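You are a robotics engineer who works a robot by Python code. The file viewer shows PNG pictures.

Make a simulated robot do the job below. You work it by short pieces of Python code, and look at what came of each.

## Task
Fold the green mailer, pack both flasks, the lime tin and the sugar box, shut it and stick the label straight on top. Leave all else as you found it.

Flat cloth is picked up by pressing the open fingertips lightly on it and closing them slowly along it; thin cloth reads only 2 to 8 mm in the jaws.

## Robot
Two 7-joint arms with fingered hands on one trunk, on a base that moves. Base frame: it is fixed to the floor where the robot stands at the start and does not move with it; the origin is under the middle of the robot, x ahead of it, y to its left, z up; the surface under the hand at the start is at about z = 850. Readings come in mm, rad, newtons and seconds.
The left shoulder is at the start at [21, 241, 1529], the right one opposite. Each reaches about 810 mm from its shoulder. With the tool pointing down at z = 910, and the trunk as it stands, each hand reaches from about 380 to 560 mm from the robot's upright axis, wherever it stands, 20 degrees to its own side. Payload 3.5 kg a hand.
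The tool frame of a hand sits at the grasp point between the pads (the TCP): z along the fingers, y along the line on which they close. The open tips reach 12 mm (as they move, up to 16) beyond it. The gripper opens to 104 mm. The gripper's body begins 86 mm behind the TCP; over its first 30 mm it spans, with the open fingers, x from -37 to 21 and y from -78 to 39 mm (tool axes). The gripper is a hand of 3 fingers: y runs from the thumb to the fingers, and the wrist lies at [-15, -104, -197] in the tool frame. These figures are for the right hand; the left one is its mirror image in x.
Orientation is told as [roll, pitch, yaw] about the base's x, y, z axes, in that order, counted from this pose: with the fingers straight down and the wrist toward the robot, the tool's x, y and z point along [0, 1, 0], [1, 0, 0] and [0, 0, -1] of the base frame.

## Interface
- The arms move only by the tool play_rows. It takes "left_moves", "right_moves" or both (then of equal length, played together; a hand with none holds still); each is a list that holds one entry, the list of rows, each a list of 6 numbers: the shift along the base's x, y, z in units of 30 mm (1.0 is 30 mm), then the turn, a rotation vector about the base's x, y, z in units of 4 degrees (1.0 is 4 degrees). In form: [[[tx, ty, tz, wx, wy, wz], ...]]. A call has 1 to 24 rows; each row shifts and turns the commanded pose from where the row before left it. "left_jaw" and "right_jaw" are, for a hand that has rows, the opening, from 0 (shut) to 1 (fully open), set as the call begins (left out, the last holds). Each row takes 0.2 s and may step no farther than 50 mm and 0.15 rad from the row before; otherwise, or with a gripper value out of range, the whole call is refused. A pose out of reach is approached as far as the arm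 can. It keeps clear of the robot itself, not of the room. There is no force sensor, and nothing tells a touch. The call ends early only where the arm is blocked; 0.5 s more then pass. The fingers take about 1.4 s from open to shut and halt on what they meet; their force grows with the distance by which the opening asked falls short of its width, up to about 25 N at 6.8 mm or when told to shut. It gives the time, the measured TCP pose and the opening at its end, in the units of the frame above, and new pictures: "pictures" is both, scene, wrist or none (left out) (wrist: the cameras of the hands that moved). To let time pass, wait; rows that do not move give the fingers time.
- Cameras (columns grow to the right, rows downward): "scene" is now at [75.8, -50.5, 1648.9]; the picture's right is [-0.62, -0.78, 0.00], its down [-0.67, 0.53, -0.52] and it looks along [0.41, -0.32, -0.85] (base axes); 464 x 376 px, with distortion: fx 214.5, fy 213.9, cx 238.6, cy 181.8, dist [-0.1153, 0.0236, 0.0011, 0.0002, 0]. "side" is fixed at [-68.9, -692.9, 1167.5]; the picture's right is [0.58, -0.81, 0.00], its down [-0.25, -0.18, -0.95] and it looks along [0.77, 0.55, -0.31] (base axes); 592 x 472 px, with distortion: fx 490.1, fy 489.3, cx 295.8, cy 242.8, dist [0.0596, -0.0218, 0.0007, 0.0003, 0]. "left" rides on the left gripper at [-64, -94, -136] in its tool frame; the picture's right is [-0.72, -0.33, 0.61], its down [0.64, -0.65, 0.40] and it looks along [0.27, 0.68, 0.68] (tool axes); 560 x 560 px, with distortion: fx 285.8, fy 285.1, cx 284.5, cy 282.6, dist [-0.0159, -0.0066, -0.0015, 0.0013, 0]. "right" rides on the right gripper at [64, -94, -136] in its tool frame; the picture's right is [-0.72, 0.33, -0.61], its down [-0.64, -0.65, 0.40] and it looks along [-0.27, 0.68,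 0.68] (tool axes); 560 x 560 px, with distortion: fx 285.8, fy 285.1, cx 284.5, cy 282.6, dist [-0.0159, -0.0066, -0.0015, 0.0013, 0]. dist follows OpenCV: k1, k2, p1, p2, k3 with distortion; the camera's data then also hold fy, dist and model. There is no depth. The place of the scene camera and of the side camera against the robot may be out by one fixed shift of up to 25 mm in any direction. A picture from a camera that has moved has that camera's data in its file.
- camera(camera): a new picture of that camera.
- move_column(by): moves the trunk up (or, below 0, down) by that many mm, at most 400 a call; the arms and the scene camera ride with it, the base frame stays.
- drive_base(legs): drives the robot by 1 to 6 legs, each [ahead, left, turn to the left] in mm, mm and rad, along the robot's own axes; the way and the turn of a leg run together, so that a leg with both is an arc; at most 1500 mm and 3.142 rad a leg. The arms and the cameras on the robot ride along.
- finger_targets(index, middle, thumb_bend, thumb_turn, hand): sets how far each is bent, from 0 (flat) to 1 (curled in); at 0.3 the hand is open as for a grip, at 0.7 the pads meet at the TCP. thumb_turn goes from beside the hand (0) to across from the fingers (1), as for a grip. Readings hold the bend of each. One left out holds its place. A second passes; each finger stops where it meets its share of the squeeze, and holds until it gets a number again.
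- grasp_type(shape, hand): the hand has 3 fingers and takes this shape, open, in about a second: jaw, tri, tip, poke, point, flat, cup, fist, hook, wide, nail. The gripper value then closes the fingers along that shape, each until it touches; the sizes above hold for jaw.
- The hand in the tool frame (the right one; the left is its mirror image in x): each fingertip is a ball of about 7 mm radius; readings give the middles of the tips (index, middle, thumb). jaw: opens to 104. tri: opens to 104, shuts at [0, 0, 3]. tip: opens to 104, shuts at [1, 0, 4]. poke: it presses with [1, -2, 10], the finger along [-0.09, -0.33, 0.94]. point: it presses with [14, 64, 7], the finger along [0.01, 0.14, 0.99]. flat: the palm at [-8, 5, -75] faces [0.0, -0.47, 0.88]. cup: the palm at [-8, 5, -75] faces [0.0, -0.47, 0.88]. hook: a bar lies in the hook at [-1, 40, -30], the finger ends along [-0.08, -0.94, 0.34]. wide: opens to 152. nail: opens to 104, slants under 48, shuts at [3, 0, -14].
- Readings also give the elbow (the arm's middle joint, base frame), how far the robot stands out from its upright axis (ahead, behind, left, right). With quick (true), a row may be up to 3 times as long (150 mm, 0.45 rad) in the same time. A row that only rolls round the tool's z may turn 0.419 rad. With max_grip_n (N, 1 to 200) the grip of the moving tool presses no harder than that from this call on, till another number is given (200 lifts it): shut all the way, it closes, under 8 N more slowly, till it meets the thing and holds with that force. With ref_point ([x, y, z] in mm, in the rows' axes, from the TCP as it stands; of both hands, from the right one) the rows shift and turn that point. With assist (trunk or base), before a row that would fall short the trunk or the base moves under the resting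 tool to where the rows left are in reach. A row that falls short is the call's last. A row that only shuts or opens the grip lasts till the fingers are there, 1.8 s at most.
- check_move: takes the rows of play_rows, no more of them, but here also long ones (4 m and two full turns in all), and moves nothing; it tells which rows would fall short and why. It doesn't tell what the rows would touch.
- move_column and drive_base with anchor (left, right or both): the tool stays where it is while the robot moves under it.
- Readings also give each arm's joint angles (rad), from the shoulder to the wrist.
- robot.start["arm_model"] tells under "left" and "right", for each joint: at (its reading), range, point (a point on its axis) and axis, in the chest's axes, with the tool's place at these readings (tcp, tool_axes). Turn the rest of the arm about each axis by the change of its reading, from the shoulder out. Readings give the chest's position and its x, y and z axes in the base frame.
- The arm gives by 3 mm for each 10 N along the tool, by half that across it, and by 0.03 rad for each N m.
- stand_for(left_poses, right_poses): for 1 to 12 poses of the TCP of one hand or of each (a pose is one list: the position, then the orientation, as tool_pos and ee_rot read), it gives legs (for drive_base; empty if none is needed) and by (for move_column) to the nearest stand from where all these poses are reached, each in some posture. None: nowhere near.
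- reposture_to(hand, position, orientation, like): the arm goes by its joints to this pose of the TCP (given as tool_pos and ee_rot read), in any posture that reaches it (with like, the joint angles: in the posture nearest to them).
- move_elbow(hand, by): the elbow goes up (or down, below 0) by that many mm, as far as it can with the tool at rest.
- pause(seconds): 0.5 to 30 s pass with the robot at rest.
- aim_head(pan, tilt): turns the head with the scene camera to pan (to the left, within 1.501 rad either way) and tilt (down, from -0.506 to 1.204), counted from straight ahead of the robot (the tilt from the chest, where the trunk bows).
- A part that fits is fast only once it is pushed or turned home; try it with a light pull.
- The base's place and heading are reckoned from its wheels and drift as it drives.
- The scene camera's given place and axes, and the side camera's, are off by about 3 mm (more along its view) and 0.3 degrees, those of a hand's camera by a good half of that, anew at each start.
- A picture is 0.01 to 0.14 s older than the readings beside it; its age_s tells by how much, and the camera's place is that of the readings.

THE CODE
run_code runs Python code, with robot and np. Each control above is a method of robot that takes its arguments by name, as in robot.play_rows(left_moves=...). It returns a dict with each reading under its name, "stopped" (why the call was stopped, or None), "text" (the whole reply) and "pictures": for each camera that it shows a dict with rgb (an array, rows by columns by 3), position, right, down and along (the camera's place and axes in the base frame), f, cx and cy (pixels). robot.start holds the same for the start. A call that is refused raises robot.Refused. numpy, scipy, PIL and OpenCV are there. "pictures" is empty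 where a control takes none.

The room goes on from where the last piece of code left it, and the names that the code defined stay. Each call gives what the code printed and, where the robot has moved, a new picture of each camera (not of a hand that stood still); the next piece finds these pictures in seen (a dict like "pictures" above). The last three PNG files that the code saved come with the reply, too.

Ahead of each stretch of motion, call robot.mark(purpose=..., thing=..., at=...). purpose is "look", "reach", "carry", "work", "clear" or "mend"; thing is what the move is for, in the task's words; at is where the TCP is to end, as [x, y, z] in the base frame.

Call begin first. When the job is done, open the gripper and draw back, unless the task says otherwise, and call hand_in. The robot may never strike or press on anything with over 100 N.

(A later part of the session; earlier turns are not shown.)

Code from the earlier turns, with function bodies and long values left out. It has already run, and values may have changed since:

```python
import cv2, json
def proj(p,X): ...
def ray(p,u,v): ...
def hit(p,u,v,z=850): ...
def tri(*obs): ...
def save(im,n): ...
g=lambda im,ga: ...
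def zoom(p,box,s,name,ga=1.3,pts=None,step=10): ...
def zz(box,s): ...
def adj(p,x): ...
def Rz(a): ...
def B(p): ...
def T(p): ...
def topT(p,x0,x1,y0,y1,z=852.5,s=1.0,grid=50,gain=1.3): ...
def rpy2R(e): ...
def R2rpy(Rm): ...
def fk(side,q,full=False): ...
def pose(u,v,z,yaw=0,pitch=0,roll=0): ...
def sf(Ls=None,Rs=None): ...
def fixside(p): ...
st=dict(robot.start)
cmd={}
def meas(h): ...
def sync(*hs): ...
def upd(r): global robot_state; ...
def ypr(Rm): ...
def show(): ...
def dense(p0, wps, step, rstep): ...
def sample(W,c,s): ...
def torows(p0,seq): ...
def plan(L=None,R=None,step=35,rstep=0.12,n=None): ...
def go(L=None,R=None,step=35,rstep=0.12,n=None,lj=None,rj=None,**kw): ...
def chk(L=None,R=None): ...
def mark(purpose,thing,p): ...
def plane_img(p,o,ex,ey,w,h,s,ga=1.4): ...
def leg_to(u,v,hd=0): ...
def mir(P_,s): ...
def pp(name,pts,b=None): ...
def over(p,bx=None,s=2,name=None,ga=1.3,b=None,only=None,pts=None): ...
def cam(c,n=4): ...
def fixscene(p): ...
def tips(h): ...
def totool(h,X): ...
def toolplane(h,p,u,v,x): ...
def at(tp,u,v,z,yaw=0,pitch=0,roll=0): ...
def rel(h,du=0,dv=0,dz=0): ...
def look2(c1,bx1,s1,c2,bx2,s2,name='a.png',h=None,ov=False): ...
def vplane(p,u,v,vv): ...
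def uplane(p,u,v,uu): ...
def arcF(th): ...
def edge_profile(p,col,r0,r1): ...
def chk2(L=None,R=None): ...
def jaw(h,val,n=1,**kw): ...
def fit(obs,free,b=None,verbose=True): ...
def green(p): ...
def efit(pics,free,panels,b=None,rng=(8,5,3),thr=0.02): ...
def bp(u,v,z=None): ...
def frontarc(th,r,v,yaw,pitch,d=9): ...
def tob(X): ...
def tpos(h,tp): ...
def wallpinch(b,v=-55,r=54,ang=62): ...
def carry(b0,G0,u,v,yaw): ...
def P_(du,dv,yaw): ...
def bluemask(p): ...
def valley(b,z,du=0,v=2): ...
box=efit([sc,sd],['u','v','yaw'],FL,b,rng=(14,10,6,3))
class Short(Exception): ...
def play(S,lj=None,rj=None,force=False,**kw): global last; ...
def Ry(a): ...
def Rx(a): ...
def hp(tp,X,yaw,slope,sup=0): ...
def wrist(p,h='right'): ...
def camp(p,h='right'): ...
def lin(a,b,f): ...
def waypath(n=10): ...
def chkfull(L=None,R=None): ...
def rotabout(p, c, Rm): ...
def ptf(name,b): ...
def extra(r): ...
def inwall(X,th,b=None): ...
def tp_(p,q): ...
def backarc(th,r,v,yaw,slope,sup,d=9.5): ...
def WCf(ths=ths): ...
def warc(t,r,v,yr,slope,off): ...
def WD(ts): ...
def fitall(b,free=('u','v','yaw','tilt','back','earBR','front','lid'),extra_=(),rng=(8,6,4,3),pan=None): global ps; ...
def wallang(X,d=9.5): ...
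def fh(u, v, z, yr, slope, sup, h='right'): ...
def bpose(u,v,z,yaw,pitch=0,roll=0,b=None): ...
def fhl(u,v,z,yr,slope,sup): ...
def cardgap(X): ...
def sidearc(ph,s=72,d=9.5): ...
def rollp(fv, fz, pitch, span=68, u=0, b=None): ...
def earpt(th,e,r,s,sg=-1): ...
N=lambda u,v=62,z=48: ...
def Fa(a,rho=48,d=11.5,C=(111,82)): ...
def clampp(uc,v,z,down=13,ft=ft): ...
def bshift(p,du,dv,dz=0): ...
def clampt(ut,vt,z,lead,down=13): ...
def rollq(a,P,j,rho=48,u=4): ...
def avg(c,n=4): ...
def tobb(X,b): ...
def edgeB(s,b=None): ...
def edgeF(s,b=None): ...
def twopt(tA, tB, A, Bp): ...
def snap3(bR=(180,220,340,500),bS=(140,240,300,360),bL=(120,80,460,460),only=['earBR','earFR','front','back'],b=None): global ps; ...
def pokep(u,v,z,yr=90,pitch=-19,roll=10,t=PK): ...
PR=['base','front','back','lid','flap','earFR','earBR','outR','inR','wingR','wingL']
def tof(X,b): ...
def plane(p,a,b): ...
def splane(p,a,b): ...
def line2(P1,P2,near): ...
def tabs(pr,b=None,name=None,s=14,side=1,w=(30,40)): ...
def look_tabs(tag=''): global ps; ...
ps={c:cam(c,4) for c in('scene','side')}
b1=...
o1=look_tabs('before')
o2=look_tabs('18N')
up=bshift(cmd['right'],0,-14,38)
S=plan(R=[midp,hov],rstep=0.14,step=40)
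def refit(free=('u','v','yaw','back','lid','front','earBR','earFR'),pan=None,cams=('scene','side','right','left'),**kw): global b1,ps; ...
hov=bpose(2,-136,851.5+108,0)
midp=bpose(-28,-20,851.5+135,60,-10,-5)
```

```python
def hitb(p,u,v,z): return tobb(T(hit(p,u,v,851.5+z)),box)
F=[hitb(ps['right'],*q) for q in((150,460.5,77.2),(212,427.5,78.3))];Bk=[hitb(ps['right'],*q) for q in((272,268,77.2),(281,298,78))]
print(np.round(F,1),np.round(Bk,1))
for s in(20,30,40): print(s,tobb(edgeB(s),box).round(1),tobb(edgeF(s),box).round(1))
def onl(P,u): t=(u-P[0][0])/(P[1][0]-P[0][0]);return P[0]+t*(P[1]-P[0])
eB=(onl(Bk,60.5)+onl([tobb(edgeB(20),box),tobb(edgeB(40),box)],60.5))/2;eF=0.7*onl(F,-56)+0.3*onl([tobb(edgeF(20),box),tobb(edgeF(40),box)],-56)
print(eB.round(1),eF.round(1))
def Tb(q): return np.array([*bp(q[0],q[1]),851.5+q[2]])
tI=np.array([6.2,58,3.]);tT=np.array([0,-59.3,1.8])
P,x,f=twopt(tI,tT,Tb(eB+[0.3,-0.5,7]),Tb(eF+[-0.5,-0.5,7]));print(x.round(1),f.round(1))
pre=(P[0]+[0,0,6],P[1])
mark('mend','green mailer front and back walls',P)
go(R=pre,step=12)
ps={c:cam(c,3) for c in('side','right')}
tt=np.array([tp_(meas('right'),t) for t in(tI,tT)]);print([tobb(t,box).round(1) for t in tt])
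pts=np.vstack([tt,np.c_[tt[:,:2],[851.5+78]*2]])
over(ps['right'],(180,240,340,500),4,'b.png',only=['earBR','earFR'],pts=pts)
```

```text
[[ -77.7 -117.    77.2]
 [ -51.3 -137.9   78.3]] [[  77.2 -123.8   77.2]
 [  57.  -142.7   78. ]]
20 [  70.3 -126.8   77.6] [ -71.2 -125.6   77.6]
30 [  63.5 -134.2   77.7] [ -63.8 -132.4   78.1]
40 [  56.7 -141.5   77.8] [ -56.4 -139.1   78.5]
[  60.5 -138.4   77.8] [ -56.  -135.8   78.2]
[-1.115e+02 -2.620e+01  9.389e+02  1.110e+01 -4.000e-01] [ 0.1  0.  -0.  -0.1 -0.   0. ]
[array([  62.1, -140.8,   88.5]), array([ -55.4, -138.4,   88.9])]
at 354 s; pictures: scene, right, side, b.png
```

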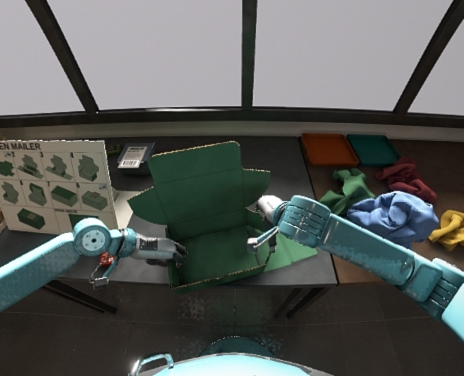

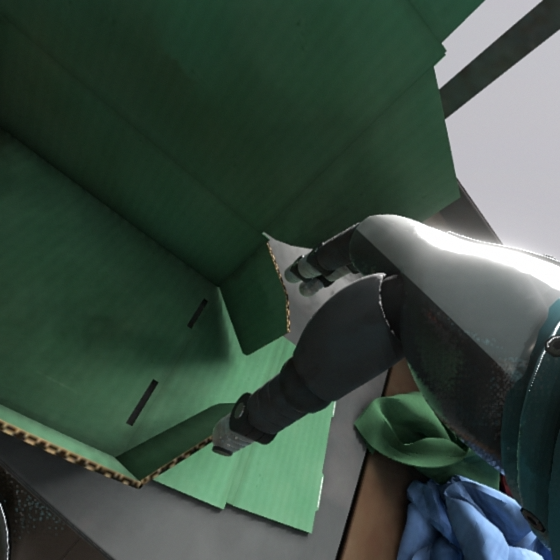

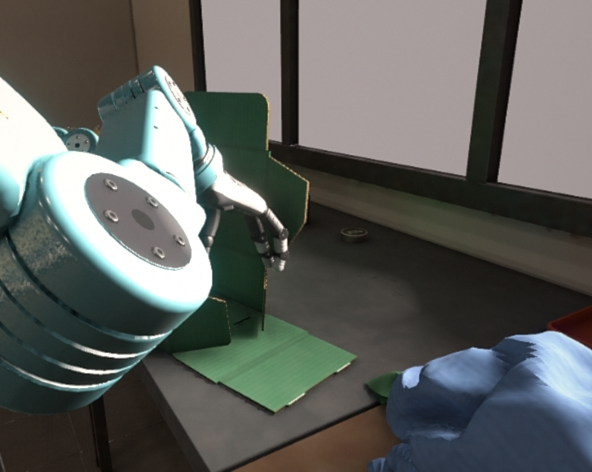

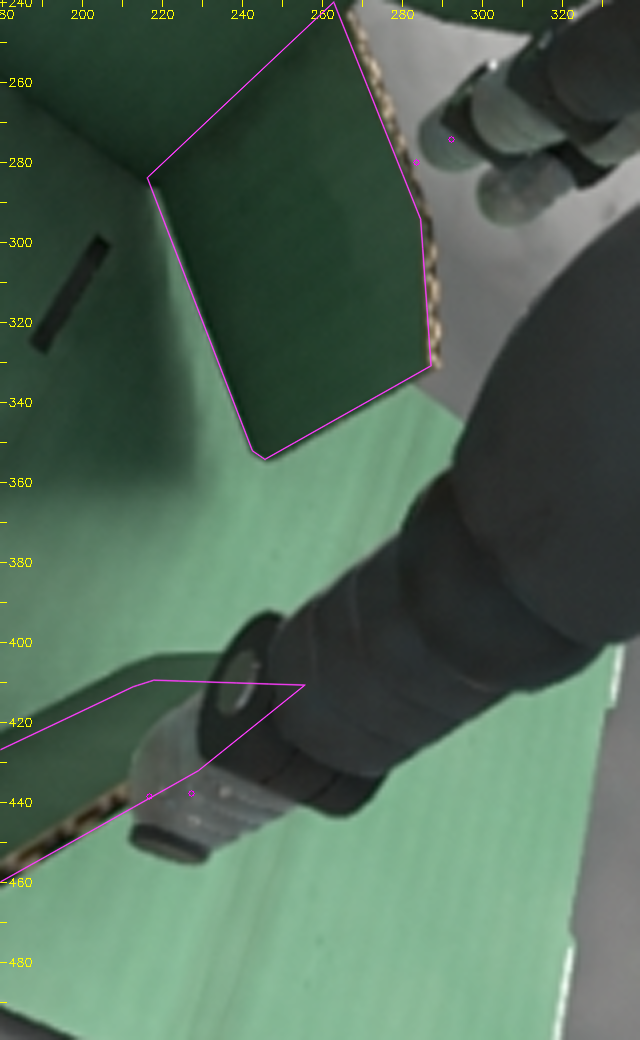

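```python
jaw('left',0.0,max_grip_n=9)
c0=cmd['right'];Rb=Rz(np.radians(box['yaw']))
q=bshift(rotabout(c0,T(c0[0]),Rb@Ry(0.8)@Rb.T),-0.5,0.7,-11.5)
play({'right':[bshift(c0,0,0.7,-5),q]})
jaw('right',0.84,n=2,max_grip_n=200)
refit(front=88,back=88)
show();print([tobb(t,box).round(1).tolist() for t in tips('right')])
over(ps['right'],(100,220,400,560),3,'b.png',pts=tips('right'))
zoom(ps['left'],(200,100,440,420),3,'a.png',2.0)
```

```text
{'u': np.float64(-151.0), 'v': np.float64(108.6), 'yaw': np.float64(15.1), 'back': np.float64(80.8), 'lid': np.float64(5.2)} n [282, 159] med 0.63
{'u': np.float64(-151.5), 'v': np.float64(108.4), 'yaw': np.float64(15.3), 'back': np.float64(80.2), 'lid': np.float64(5.9), 'front': np.float64(90.7), 'earBR': np.float64(44.9), 'earFR': np.float64(52.4)} n [265, 141, 80, 116] med 0.44
left T [-182.3  220.3  868.3] ypr [-76.1  -7.2   0.1] err [-0.5 -0.4 -1.7] 0.2 w 9.0 jaw [0.66, 0.66, 0.68, 1.0] 
    tips [[-185.0, 205.8, 866.2], [-167.9, 210.1, 865.3], [-184.7, 227.1, 865.9]] elbow [-413.  517. 1110.] q [0.374, 0.902, -0.822, 1.881, 1.381, -0.826, -0.838]
right T [-112.1  -25.2  937.1] ypr [11.2  1.  -0.3] err [0.1 0.4 3.7] 0.6 w 93.5 jaw [0.39, 0.39, 0.33, 0.99] 
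    tips [[-70.3, -11.8, 929.7], [-64.2, -26.6, 932.4], [-152.7, -33.0, 931.1]] elbow [-322. -308. 1078.] q [0.665, 0.492, -1.058, 2.046, 0.265, -1.501, 0.958]
t 356.7 chest [-513.1   54.6 1300.2] out [498.0, 240.0, 541.0, 431.0]
[[46.6, -137.4, 78.2], [48.5, -153.2, 80.9], [-38.5, -136.1, 79.6]]
at 357 s; pictures: scene, right, side, b.png, a.png
```

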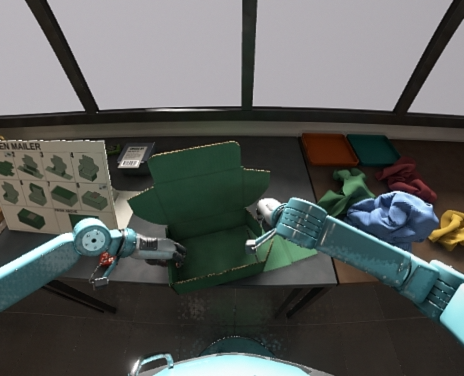

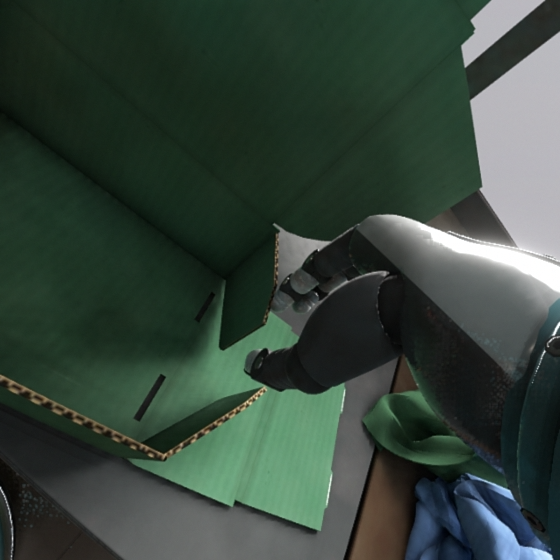

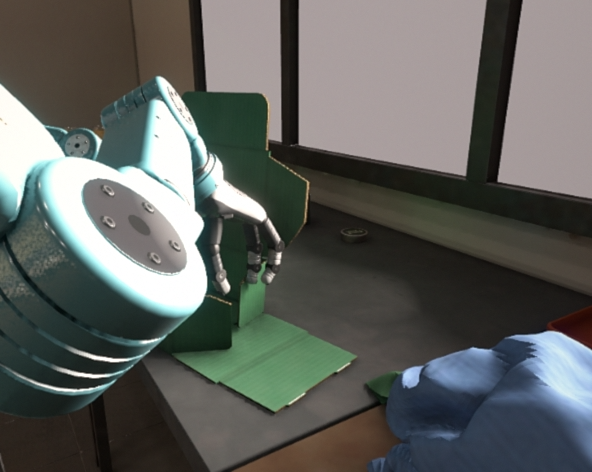

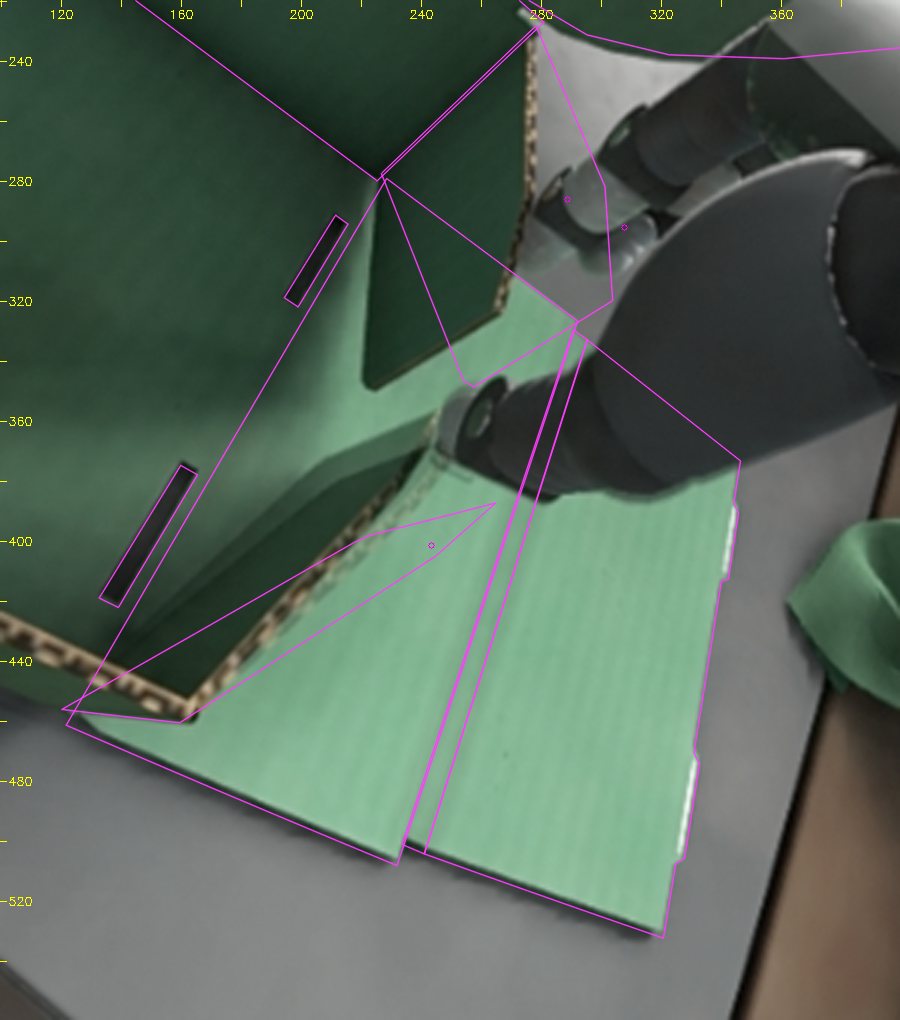

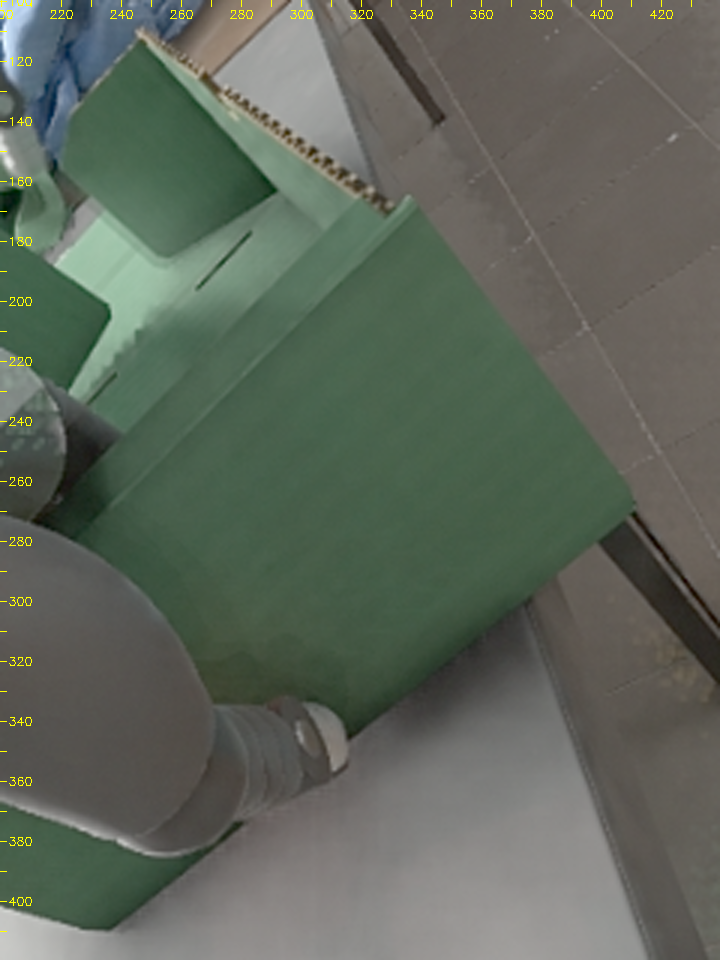

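```python
upd(robot.pause(seconds=0.5))
refit(front=90,back=84,lid=0,earBR=66,earFR=68)
show();print([tobb(t,box).round(1).tolist() for t in tips('right')])
over(ps['right'],(100,200,400,500),3,'b.png',pts=tips('right'))
over(ps['side'],(160,200,340,380),5,'c.png',pts=tips('right'))
```

```text
{'u': np.float64(-152.5), 'v': np.float64(107.5), 'yaw': np.float64(14.8), 'back': np.float64(78.6), 'lid': np.float64(8.1)} n [286, 147] med 0.52
{'u': np.float64(-152.8), 'v': np.float64(108.3), 'yaw': np.float64(14.8), 'back': np.float64(81.4), 'lid': np.float64(3.9), 'front': np.float64(91.0), 'earBR': np.float64(61.4), 'earFR': np.float64(58.2)} n [269, 119, 83, 104] med 0.49
left T [-182.   220.1  868.2] ypr [-76.1  -7.2   0. ] err [-0.3 -0.5 -1.8] 0.2 w 9.5 jaw [0.66, 0.66, 0.68, 1.0] 
    tips [[-184.7, 205.7, 866.1], [-167.7, 210.0, 865.2], [-184.4, 227.0, 865.8]] elbow [-413.  517. 1110.] q [0.374, 0.902, -0.822, 1.881, 1.381, -0.826, -0.836]
right T [-110.5  -26.1  931.9] ypr [11.2  0.6 -0.5] err [ 1.7 -0.5 -1.5] 0.4 w 88.1 jaw [0.37, 0.36, 0.36, 0.98] 
    tips [[-62.7, -10.3, 927.4], [-58.2, -27.3, 927.6], [-161.0, -35.9, 929.5]] elbow [-323. -309. 1076.] q [0.654, 0.497, -1.065, 2.042, 0.244, -1.485, 0.963]
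t 359.1 chest [-511.7   53.7 1300.5] out [500.0, 240.0, 541.0, 432.0]
[[56.9, -137.7, 75.9], [56.9, -155.3, 76.1], [-44.7, -137.4, 78.0]]
at 359 s; pictures: scene, right, side, b.png, c.png
```

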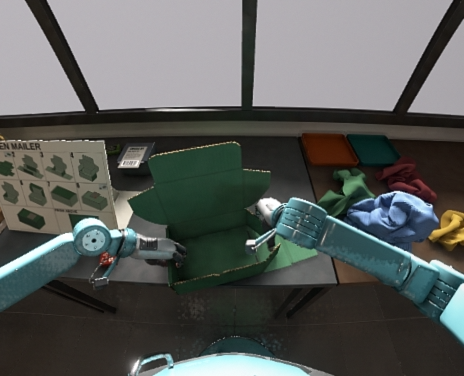

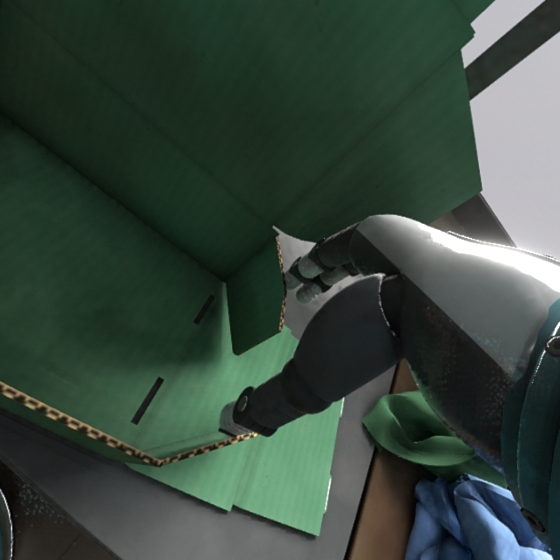

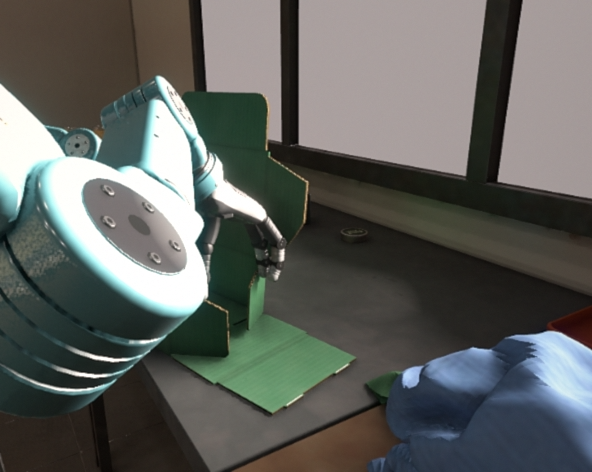

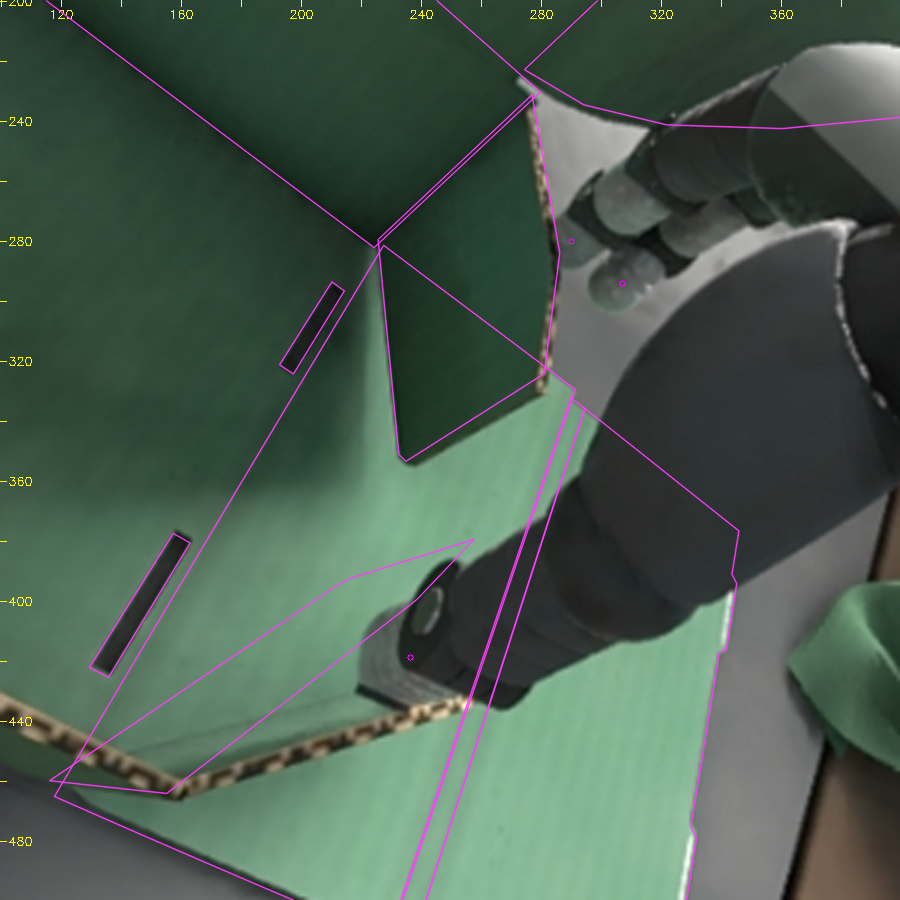

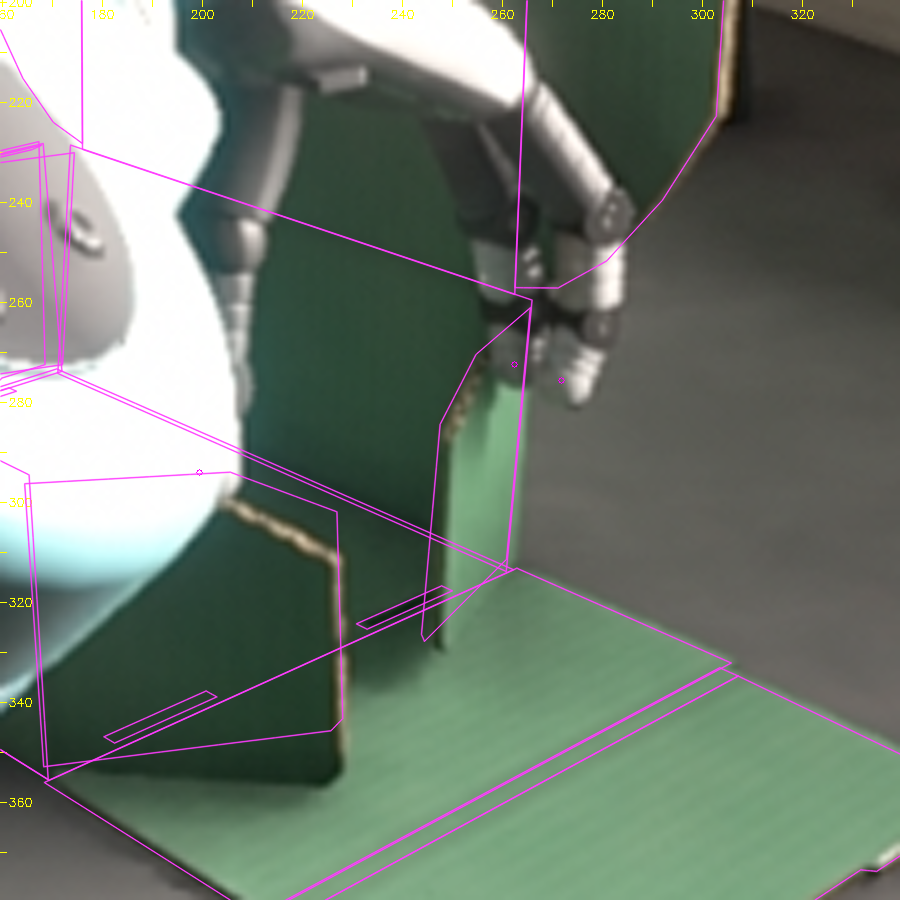

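```python
box.update(back=84,lid=0)
def earpose(th,e,r=58,s=48,dz=0,yr=-60):
    q=earpt(th,e,r,s);p=bpose(q[0]+0.8,q[1]-1,q[2]+dz,yr)
    Rb=Rz(np.radians(box['yaw']));return rotabout(p,T(p[0]),Rb@Ry(-(th-84))@Rb.T)
G=earpose(84,60)
w1=bpose(24,-141,851.5+74,-30)
S=plan(R=[w1,G],rstep=0.13)
for p in S['right']: print([tobb(tp_(p,q),box).round().tolist() for q in([6,30,4],[-11,30,4],[0,-30,2],[14,48,-45])],tobb(camp(p),box).round())
print(chkfull(R=[w1,G]))
mark('mend','green mailer back wall',G)
play(S,rj=0.5)
jaw('right',0.0,n=1,max_grip_n=20)
show();print([tobb(t,box).round(1).tolist() for t in tips('right')])
```

```text
[[41.0, -140.0, 76.0], [38.0, -157.0, 76.0], [-19.0, -135.0, 78.0], [60.0, -135.0, 125.0]] [-69. -60. 216.]
[[46.0, -144.0, 74.0], [40.0, -160.0, 74.0], [-13.0, -131.0, 76.0], [65.0, -142.0, 123.0]] [-54. -51. 214.]
[[50.0, -148.0, 72.0], [43.0, -163.0, 72.0], [-7.0, -128.0, 74.0], [70.0, -148.0, 120.0]] [-38. -43. 212.]
[[54.0, -151.0, 69.0], [45.0, -166.0, 69.0], [-0.0, -125.0, 71.0], [73.0, -154.0, 118.0]] [-21. -37. 209.]
[[57.0, -154.0, 66.0], [46.0, -167.0, 66.0], [6.0, -121.0, 68.0], [76.0, -159.0, 115.0]] [ -4. -31. 206.]
[[59.0, -156.0, 64.0], [47.0, -168.0, 64.0], [13.0, -117.0, 66.0], [77.0, -164.0, 113.0]] [ 14. -27. 204.]
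[[61.0, -158.0, 61.0], [47.0, -169.0, 61.0], [20.0, -114.0, 63.0], [78.0, -168.0, 110.0]] [ 32. -24. 201.]
[[62.0, -160.0, 58.0], [48.0, -168.0, 58.0], [27.0, -111.0, 60.0], [78.0, -172.0, 107.0]] [ 51. -24. 198.]
every row is in reach
left T [-181.9  220.2  868.2] ypr [-76.1  -7.2   0. ] err [-0.2 -0.5 -1.8] 0.2 w 8.6 jaw [0.66, 0.66, 0.68, 1.0] 
    tips [[-184.6, 205.7, 866.1], [-167.9, 209.0, 866.3], [-184.4, 227.1, 865.8]] elbow [-412.  516. 1113.] q [0.375, 0.904, -0.822, 1.887, 1.381, -0.827, -0.833]
right T [-77.  -14.  911.3] ypr [-45.2   0.2  -0.2] err [ 0.  -0.6 -2.2] 0.2 w 0.0 jaw [0.7, 0.71, 0.69, 1.0] 
    tips [[-70.3, -12.8, 908.0], [-80.8, -24.5, 908.1], [-83.8, -6.9, 908.4]] elbow [-309. -181. 1056.] q [0.649, 0.056, -0.976, 1.585, -0.147, -1.958, 1.6]
t 363.2 chest [-512.    53.2 1299.8] out [500.0, 240.0, 542.0, 308.0]
[[48.8, -138.2, 56.5], [35.8, -146.8, 56.6], [37.3, -129.1, 56.9]]
at 363 s; pictures: scene, right, side
```

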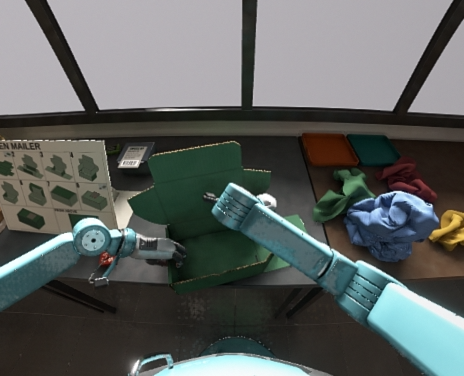

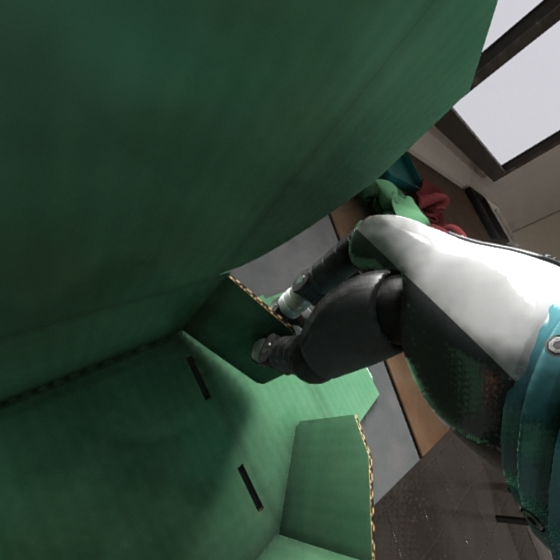

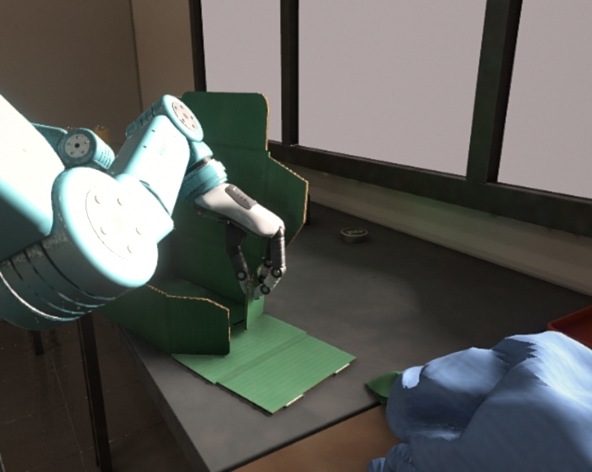

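```python
play({'right':[earpose(84,60,dz=-2),earpose(87,60,dz=-3.5),earpose(90,60,dz=-4),earpose(90,60,dz=-4)]})
refit(front=90,back=89,lid=0,earBR=60,earFR=45,cams=('scene','side','left'))
show()
over(ps['side'],(140,80,380,420),3,'c.png',pts=tips('right'))
p_before=cam('left',6)
zoom(p_before,(180,110,400,330),4,'a.png',2.0)
```

```text
{'u': np.float64(-152.7), 'v': np.float64(107.6), 'yaw': np.float64(15.1), 'back': np.float64(85.2), 'lid': np.float64(6.3)} n [261, 196] med 0.55
{'u': np.float64(-152.5), 'v': np.float64(108.5), 'yaw': np.float64(14.8), 'back': np.float64(88.4), 'lid': np.float64(2.0), 'front': np.float64(90.8), 'earBR': np.float64(58.8), 'earFR': np.float64(39.4)} n [231, 171, 136] med 0.55
left T [-182.1  220.1  868.2] ypr [-76.1  -7.2   0.1] err [-0.4 -0.6 -1.8] 0.2 w 8.7 jaw [0.66, 0.66, 0.68, 1.0] 
    tips [[-184.8, 205.7, 866.1], [-168.1, 208.9, 866.3], [-184.5, 227.0, 865.8]] elbow [-412.  516. 1113.] q [0.375, 0.904, -0.822, 1.885, 1.381, -0.827, -0.834]
right T [-83.2 -15.9 906.7] ypr [-45.4  -3.    5.2] err [-0.1 -1.   1.2] 0.1 w 0.0 jaw [0.71, 0.71, 0.69, 1.0] 
    tips [[-76.4, -13.5, 903.4], [-87.0, -25.5, 902.4], [-89.0, -8.7, 904.8]] elbow [-327. -194. 1043.] q [0.588, 0.101, -1.012, 1.669, -0.225, -1.906, 1.674]
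t 364.1 chest [-512.6   53.  1299.8] out [485.0, 240.0, 541.0, 310.0]
at 364 s; pictures: scene, right, side, c.png, a.png
```

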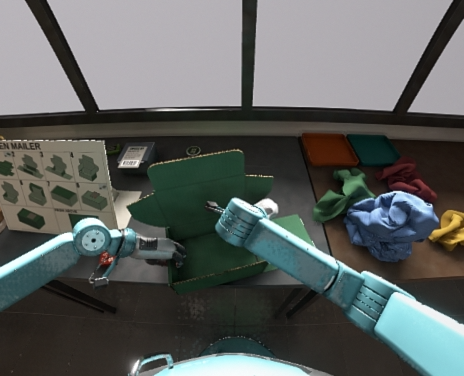

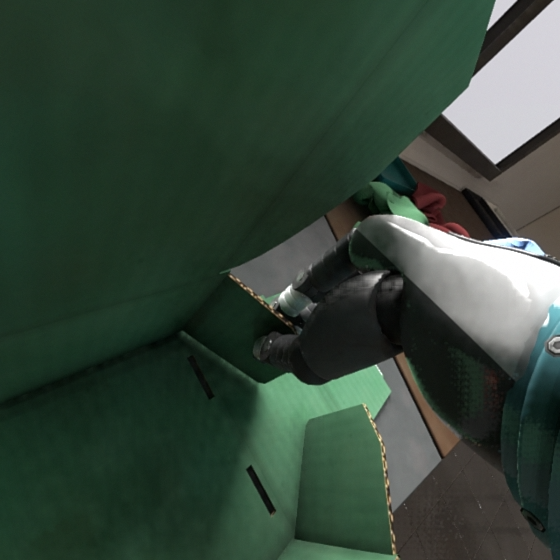

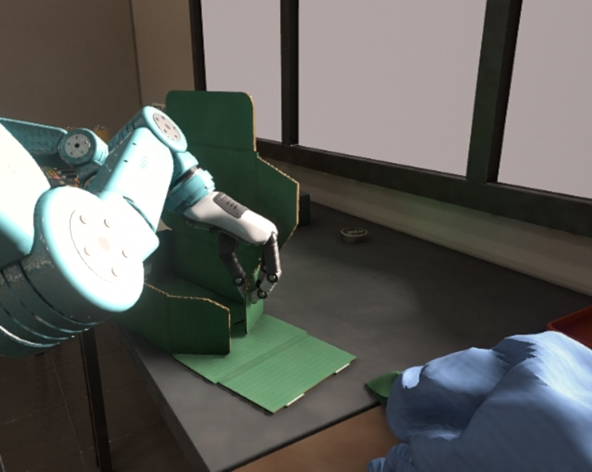

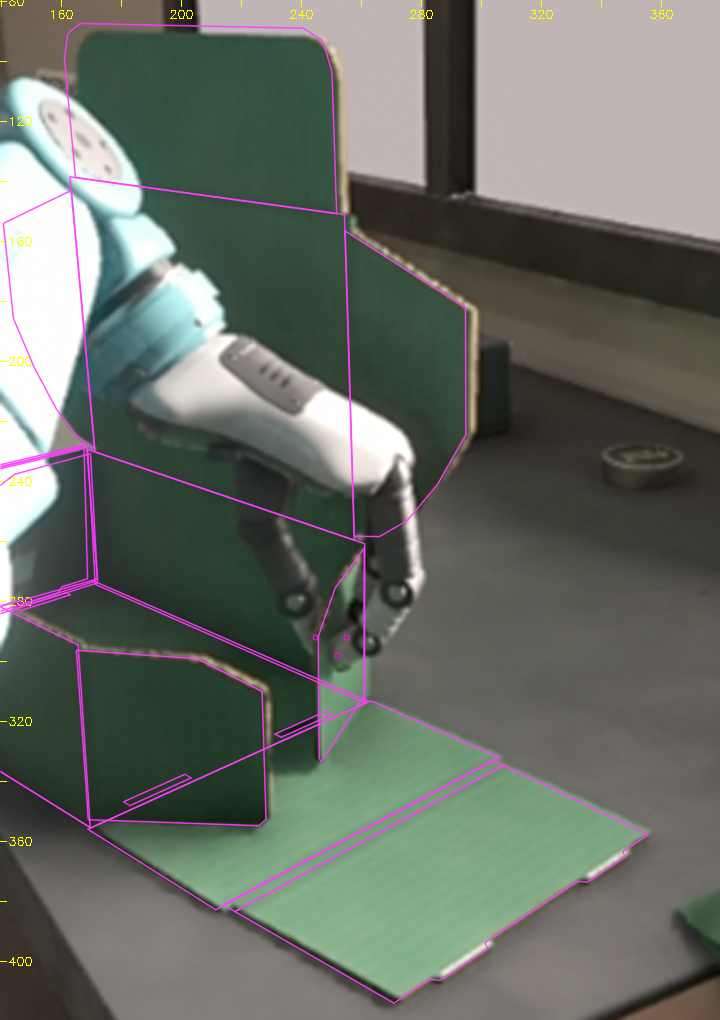

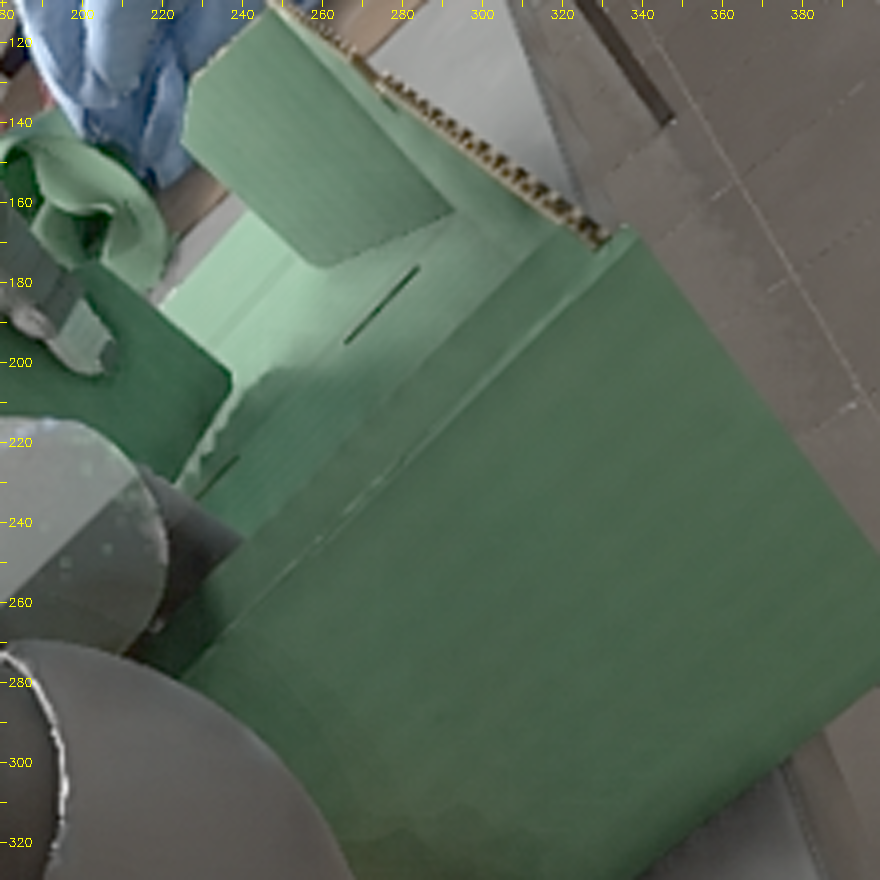

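```python
print(tobb(T(meas('left')[0]),box).round(1),tobb(T(cmd['left'][0]),box).round(1))
def lp(v,z,P,u=1): return bpose(u,v,851.5+z,-90,-P)
v0=tobb(T(cmd['left'][0]),box)[1]
W=[lp(v0,18,11),lp(v0+0.3,15,15),lp(v0+0.3,11,15),lp(v0+0.3,8,15),lp(v0+0.3,8,15)]
mark('work','green mailer left inner wall top',W[-1])
play({'left':W})
def lstate(name='a.png'):
    print('TCP',tobb(T(meas('left')[0]),box).round(1),'cmd',tobb(T(cmd['left'][0]),box).round(1),'ypr',ypr(meas('left')[1]).round(1),'w',st['left_width'],[tobb(t,box).round(1).tolist() for t in tips('left')])
    p=cam('left',6);zoom(p,(180,90,400,310),4,name,2.0);return p
p1=lstate()
```

```text
[-1.000e-01  1.155e+02  1.670e+01] [  0.4 116.   18.5]
TCP [  0.8 114.5  15.2] cmd [  1.  116.3   8. ] ypr [-75.3 -14.5  -0.1] w 9.3 [[-6.1, 101.5, 15.7], [11.9, 102.7, 15.0], [0.6, 122.0, 10.9]]
at 365 s; pictures: scene, left, side, a.png
```

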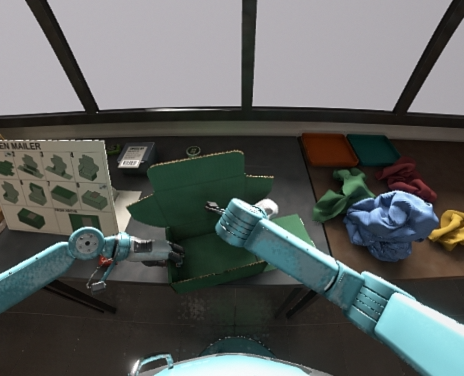

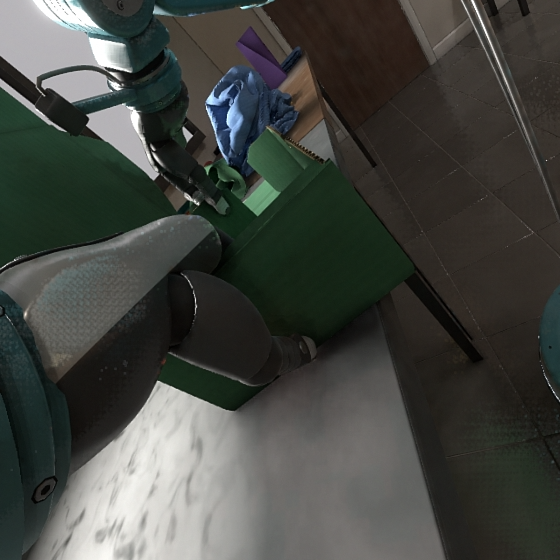

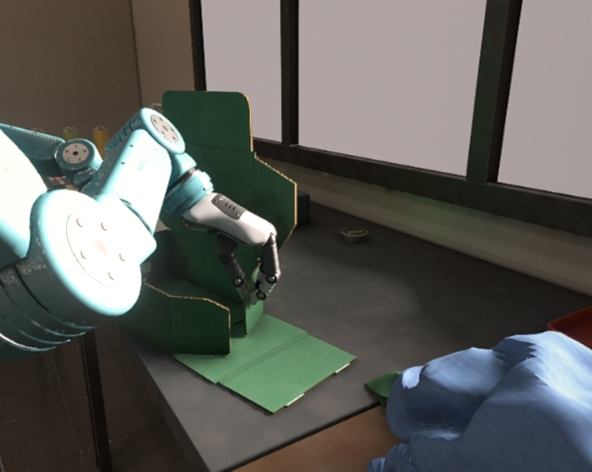

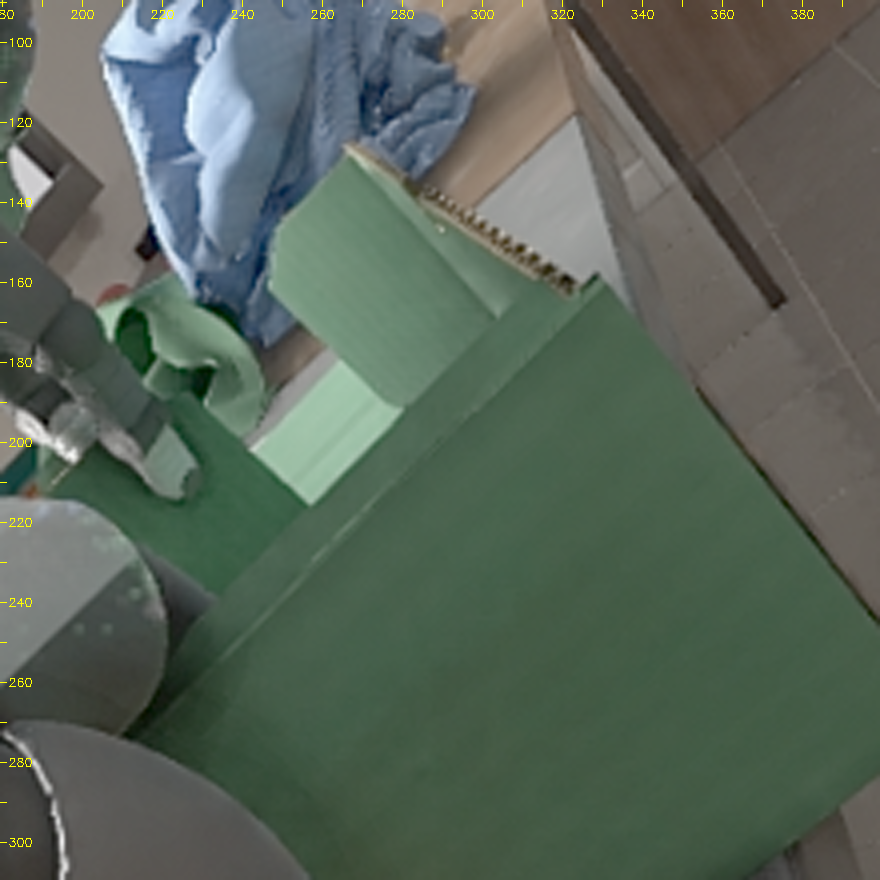

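```python
pr=cam('right',10)
def rect(p,ur,vr,res=0.2,z=852.5,b=None):
    b=b or box
    us=np.arange(ur[0],ur[1],res);vs=np.arange(vr[0],vr[1],res)
    V,U=np.meshgrid(vs,us);Q=np.c_[U.ravel(),V.ravel(),np.zeros(U.size)]@Rz(np.radians(b['yaw'])).T+[b['u'],b['v'],z]
    uv=proj(p,B(Q)).astype(np.float32)
    return cv2.remap(p['rgb'].astype(np.float32),uv[:,0].reshape(U.shape),uv[:,1].reshape(U.shape),cv2.INTER_CUBIC),us,vs
im,us,vs=rect(pr,(-80,80),(-210,-95),0.15)
gi=im.mean(2);hp_=cv2.GaussianBlur(gi,(0,0),sigmaX=1,sigmaY=20);d=hp_-cv2.GaussianBlur(hp_,(0,0),sigmaX=25,sigmaY=1)
o=np.hstack([np.clip(im*1.6,0,255),np.repeat(np.clip(128+d*30,0,255)[...,None],3,2)]).astype(np.uint8).copy()
for v in range(-210,-95,10):
    for off in(0,len(vs)):
        c=int((v+210)/0.15)+off;cv2.line(o,(c,0),(c,12),(255,255,0),1);cv2.putText(o,str(v),(c-15,26),0,0.4,(255,255,0),1)
save(o,'a.png')
zoom(pr,(160,320,420,560),4,'b.png',1.8)
```

```text
at 365 s; pictures: a.png, b.png
```

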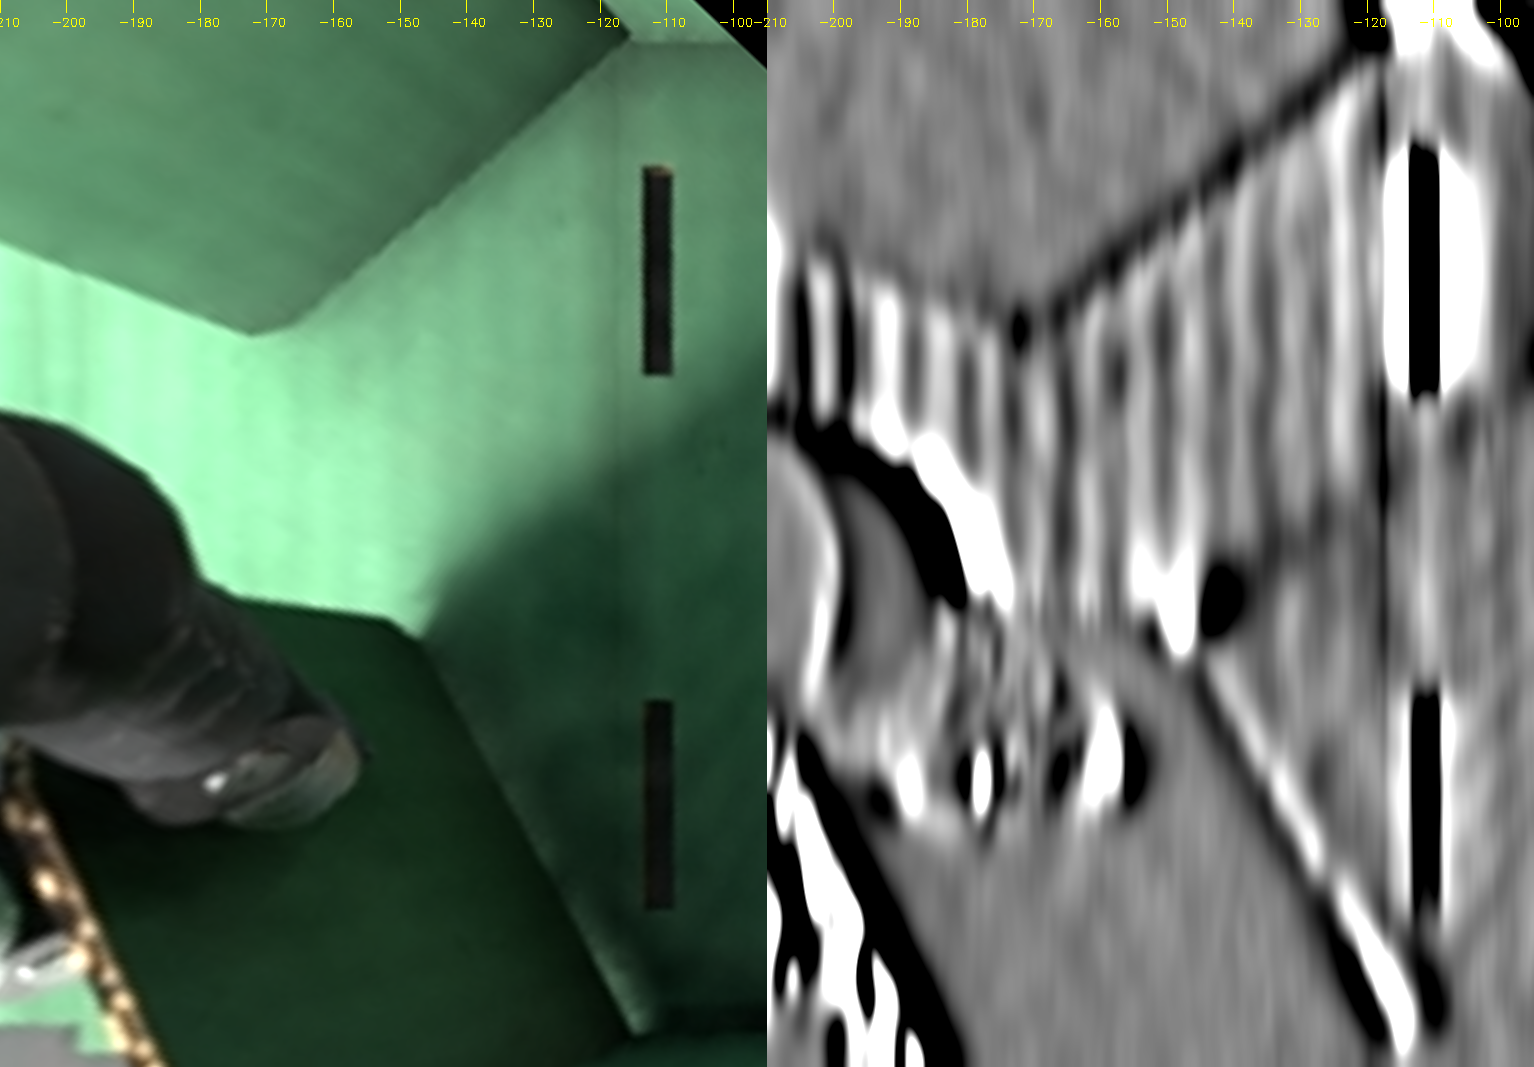

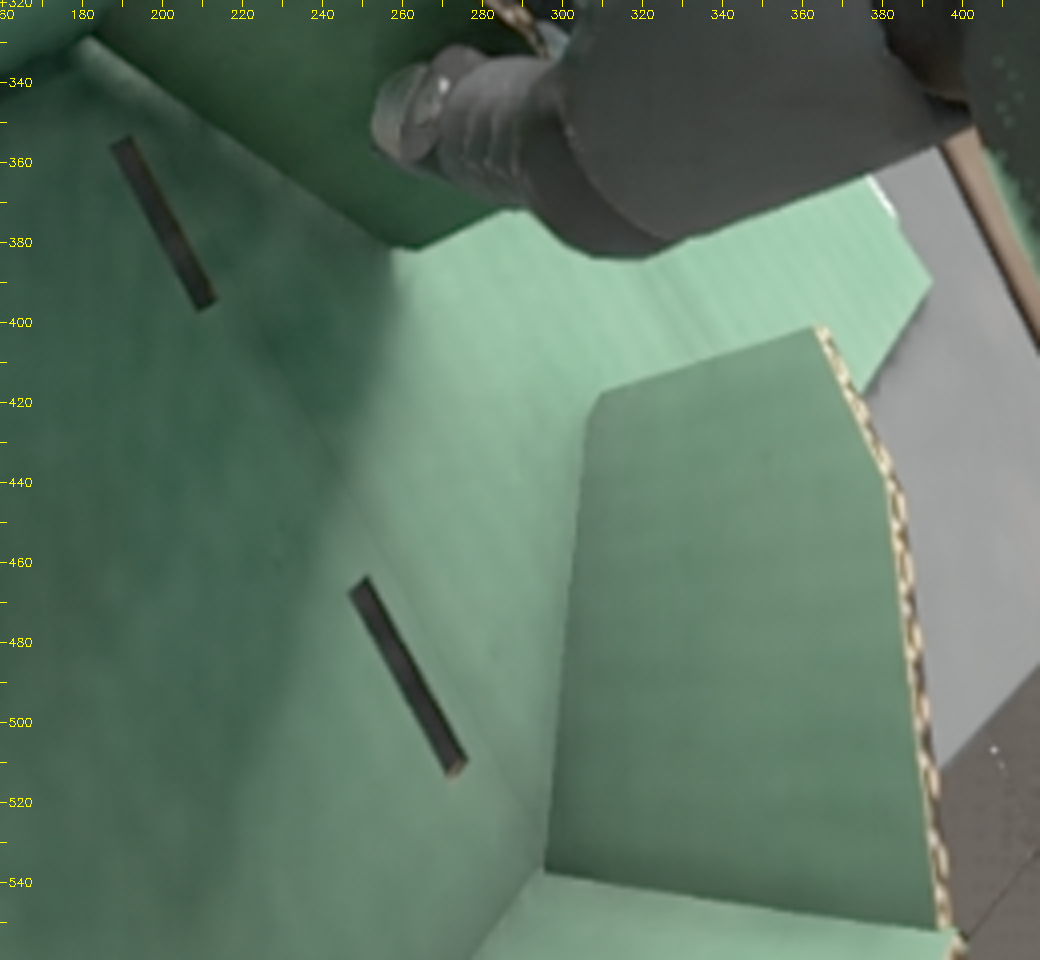

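```python
ims=[zoom(p1,(240,140,340,240),5,None,2.0)]
for z in(3.5,0):
    play({'left':[lp(v0+0.3,z,15)]*2})
    p=lstate('b.png');ims.append(zoom(p,(240,140,340,240),5,None,2.0))
save(np.hstack(ims),'a.png')
```

```text
TCP [  1.5 114.7  12.1] cmd [  1.  116.3   3.5] ypr [-74.9 -14.2   0.2] w 9.0 [[-5.2, 101.7, 12.5], [12.8, 102.9, 11.9], [1.3, 122.2, 7.8]]
TCP [  1.3 114.9  11.9] cmd [  1.  116.3   0. ] ypr [-74.9 -14.1   0.3] w 9.1 [[-5.4, 101.8, 12.2], [12.6, 103.1, 11.7], [1.1, 122.4, 7.6]]
at 367 s; pictures: scene, left, side, b.png, a.png
```

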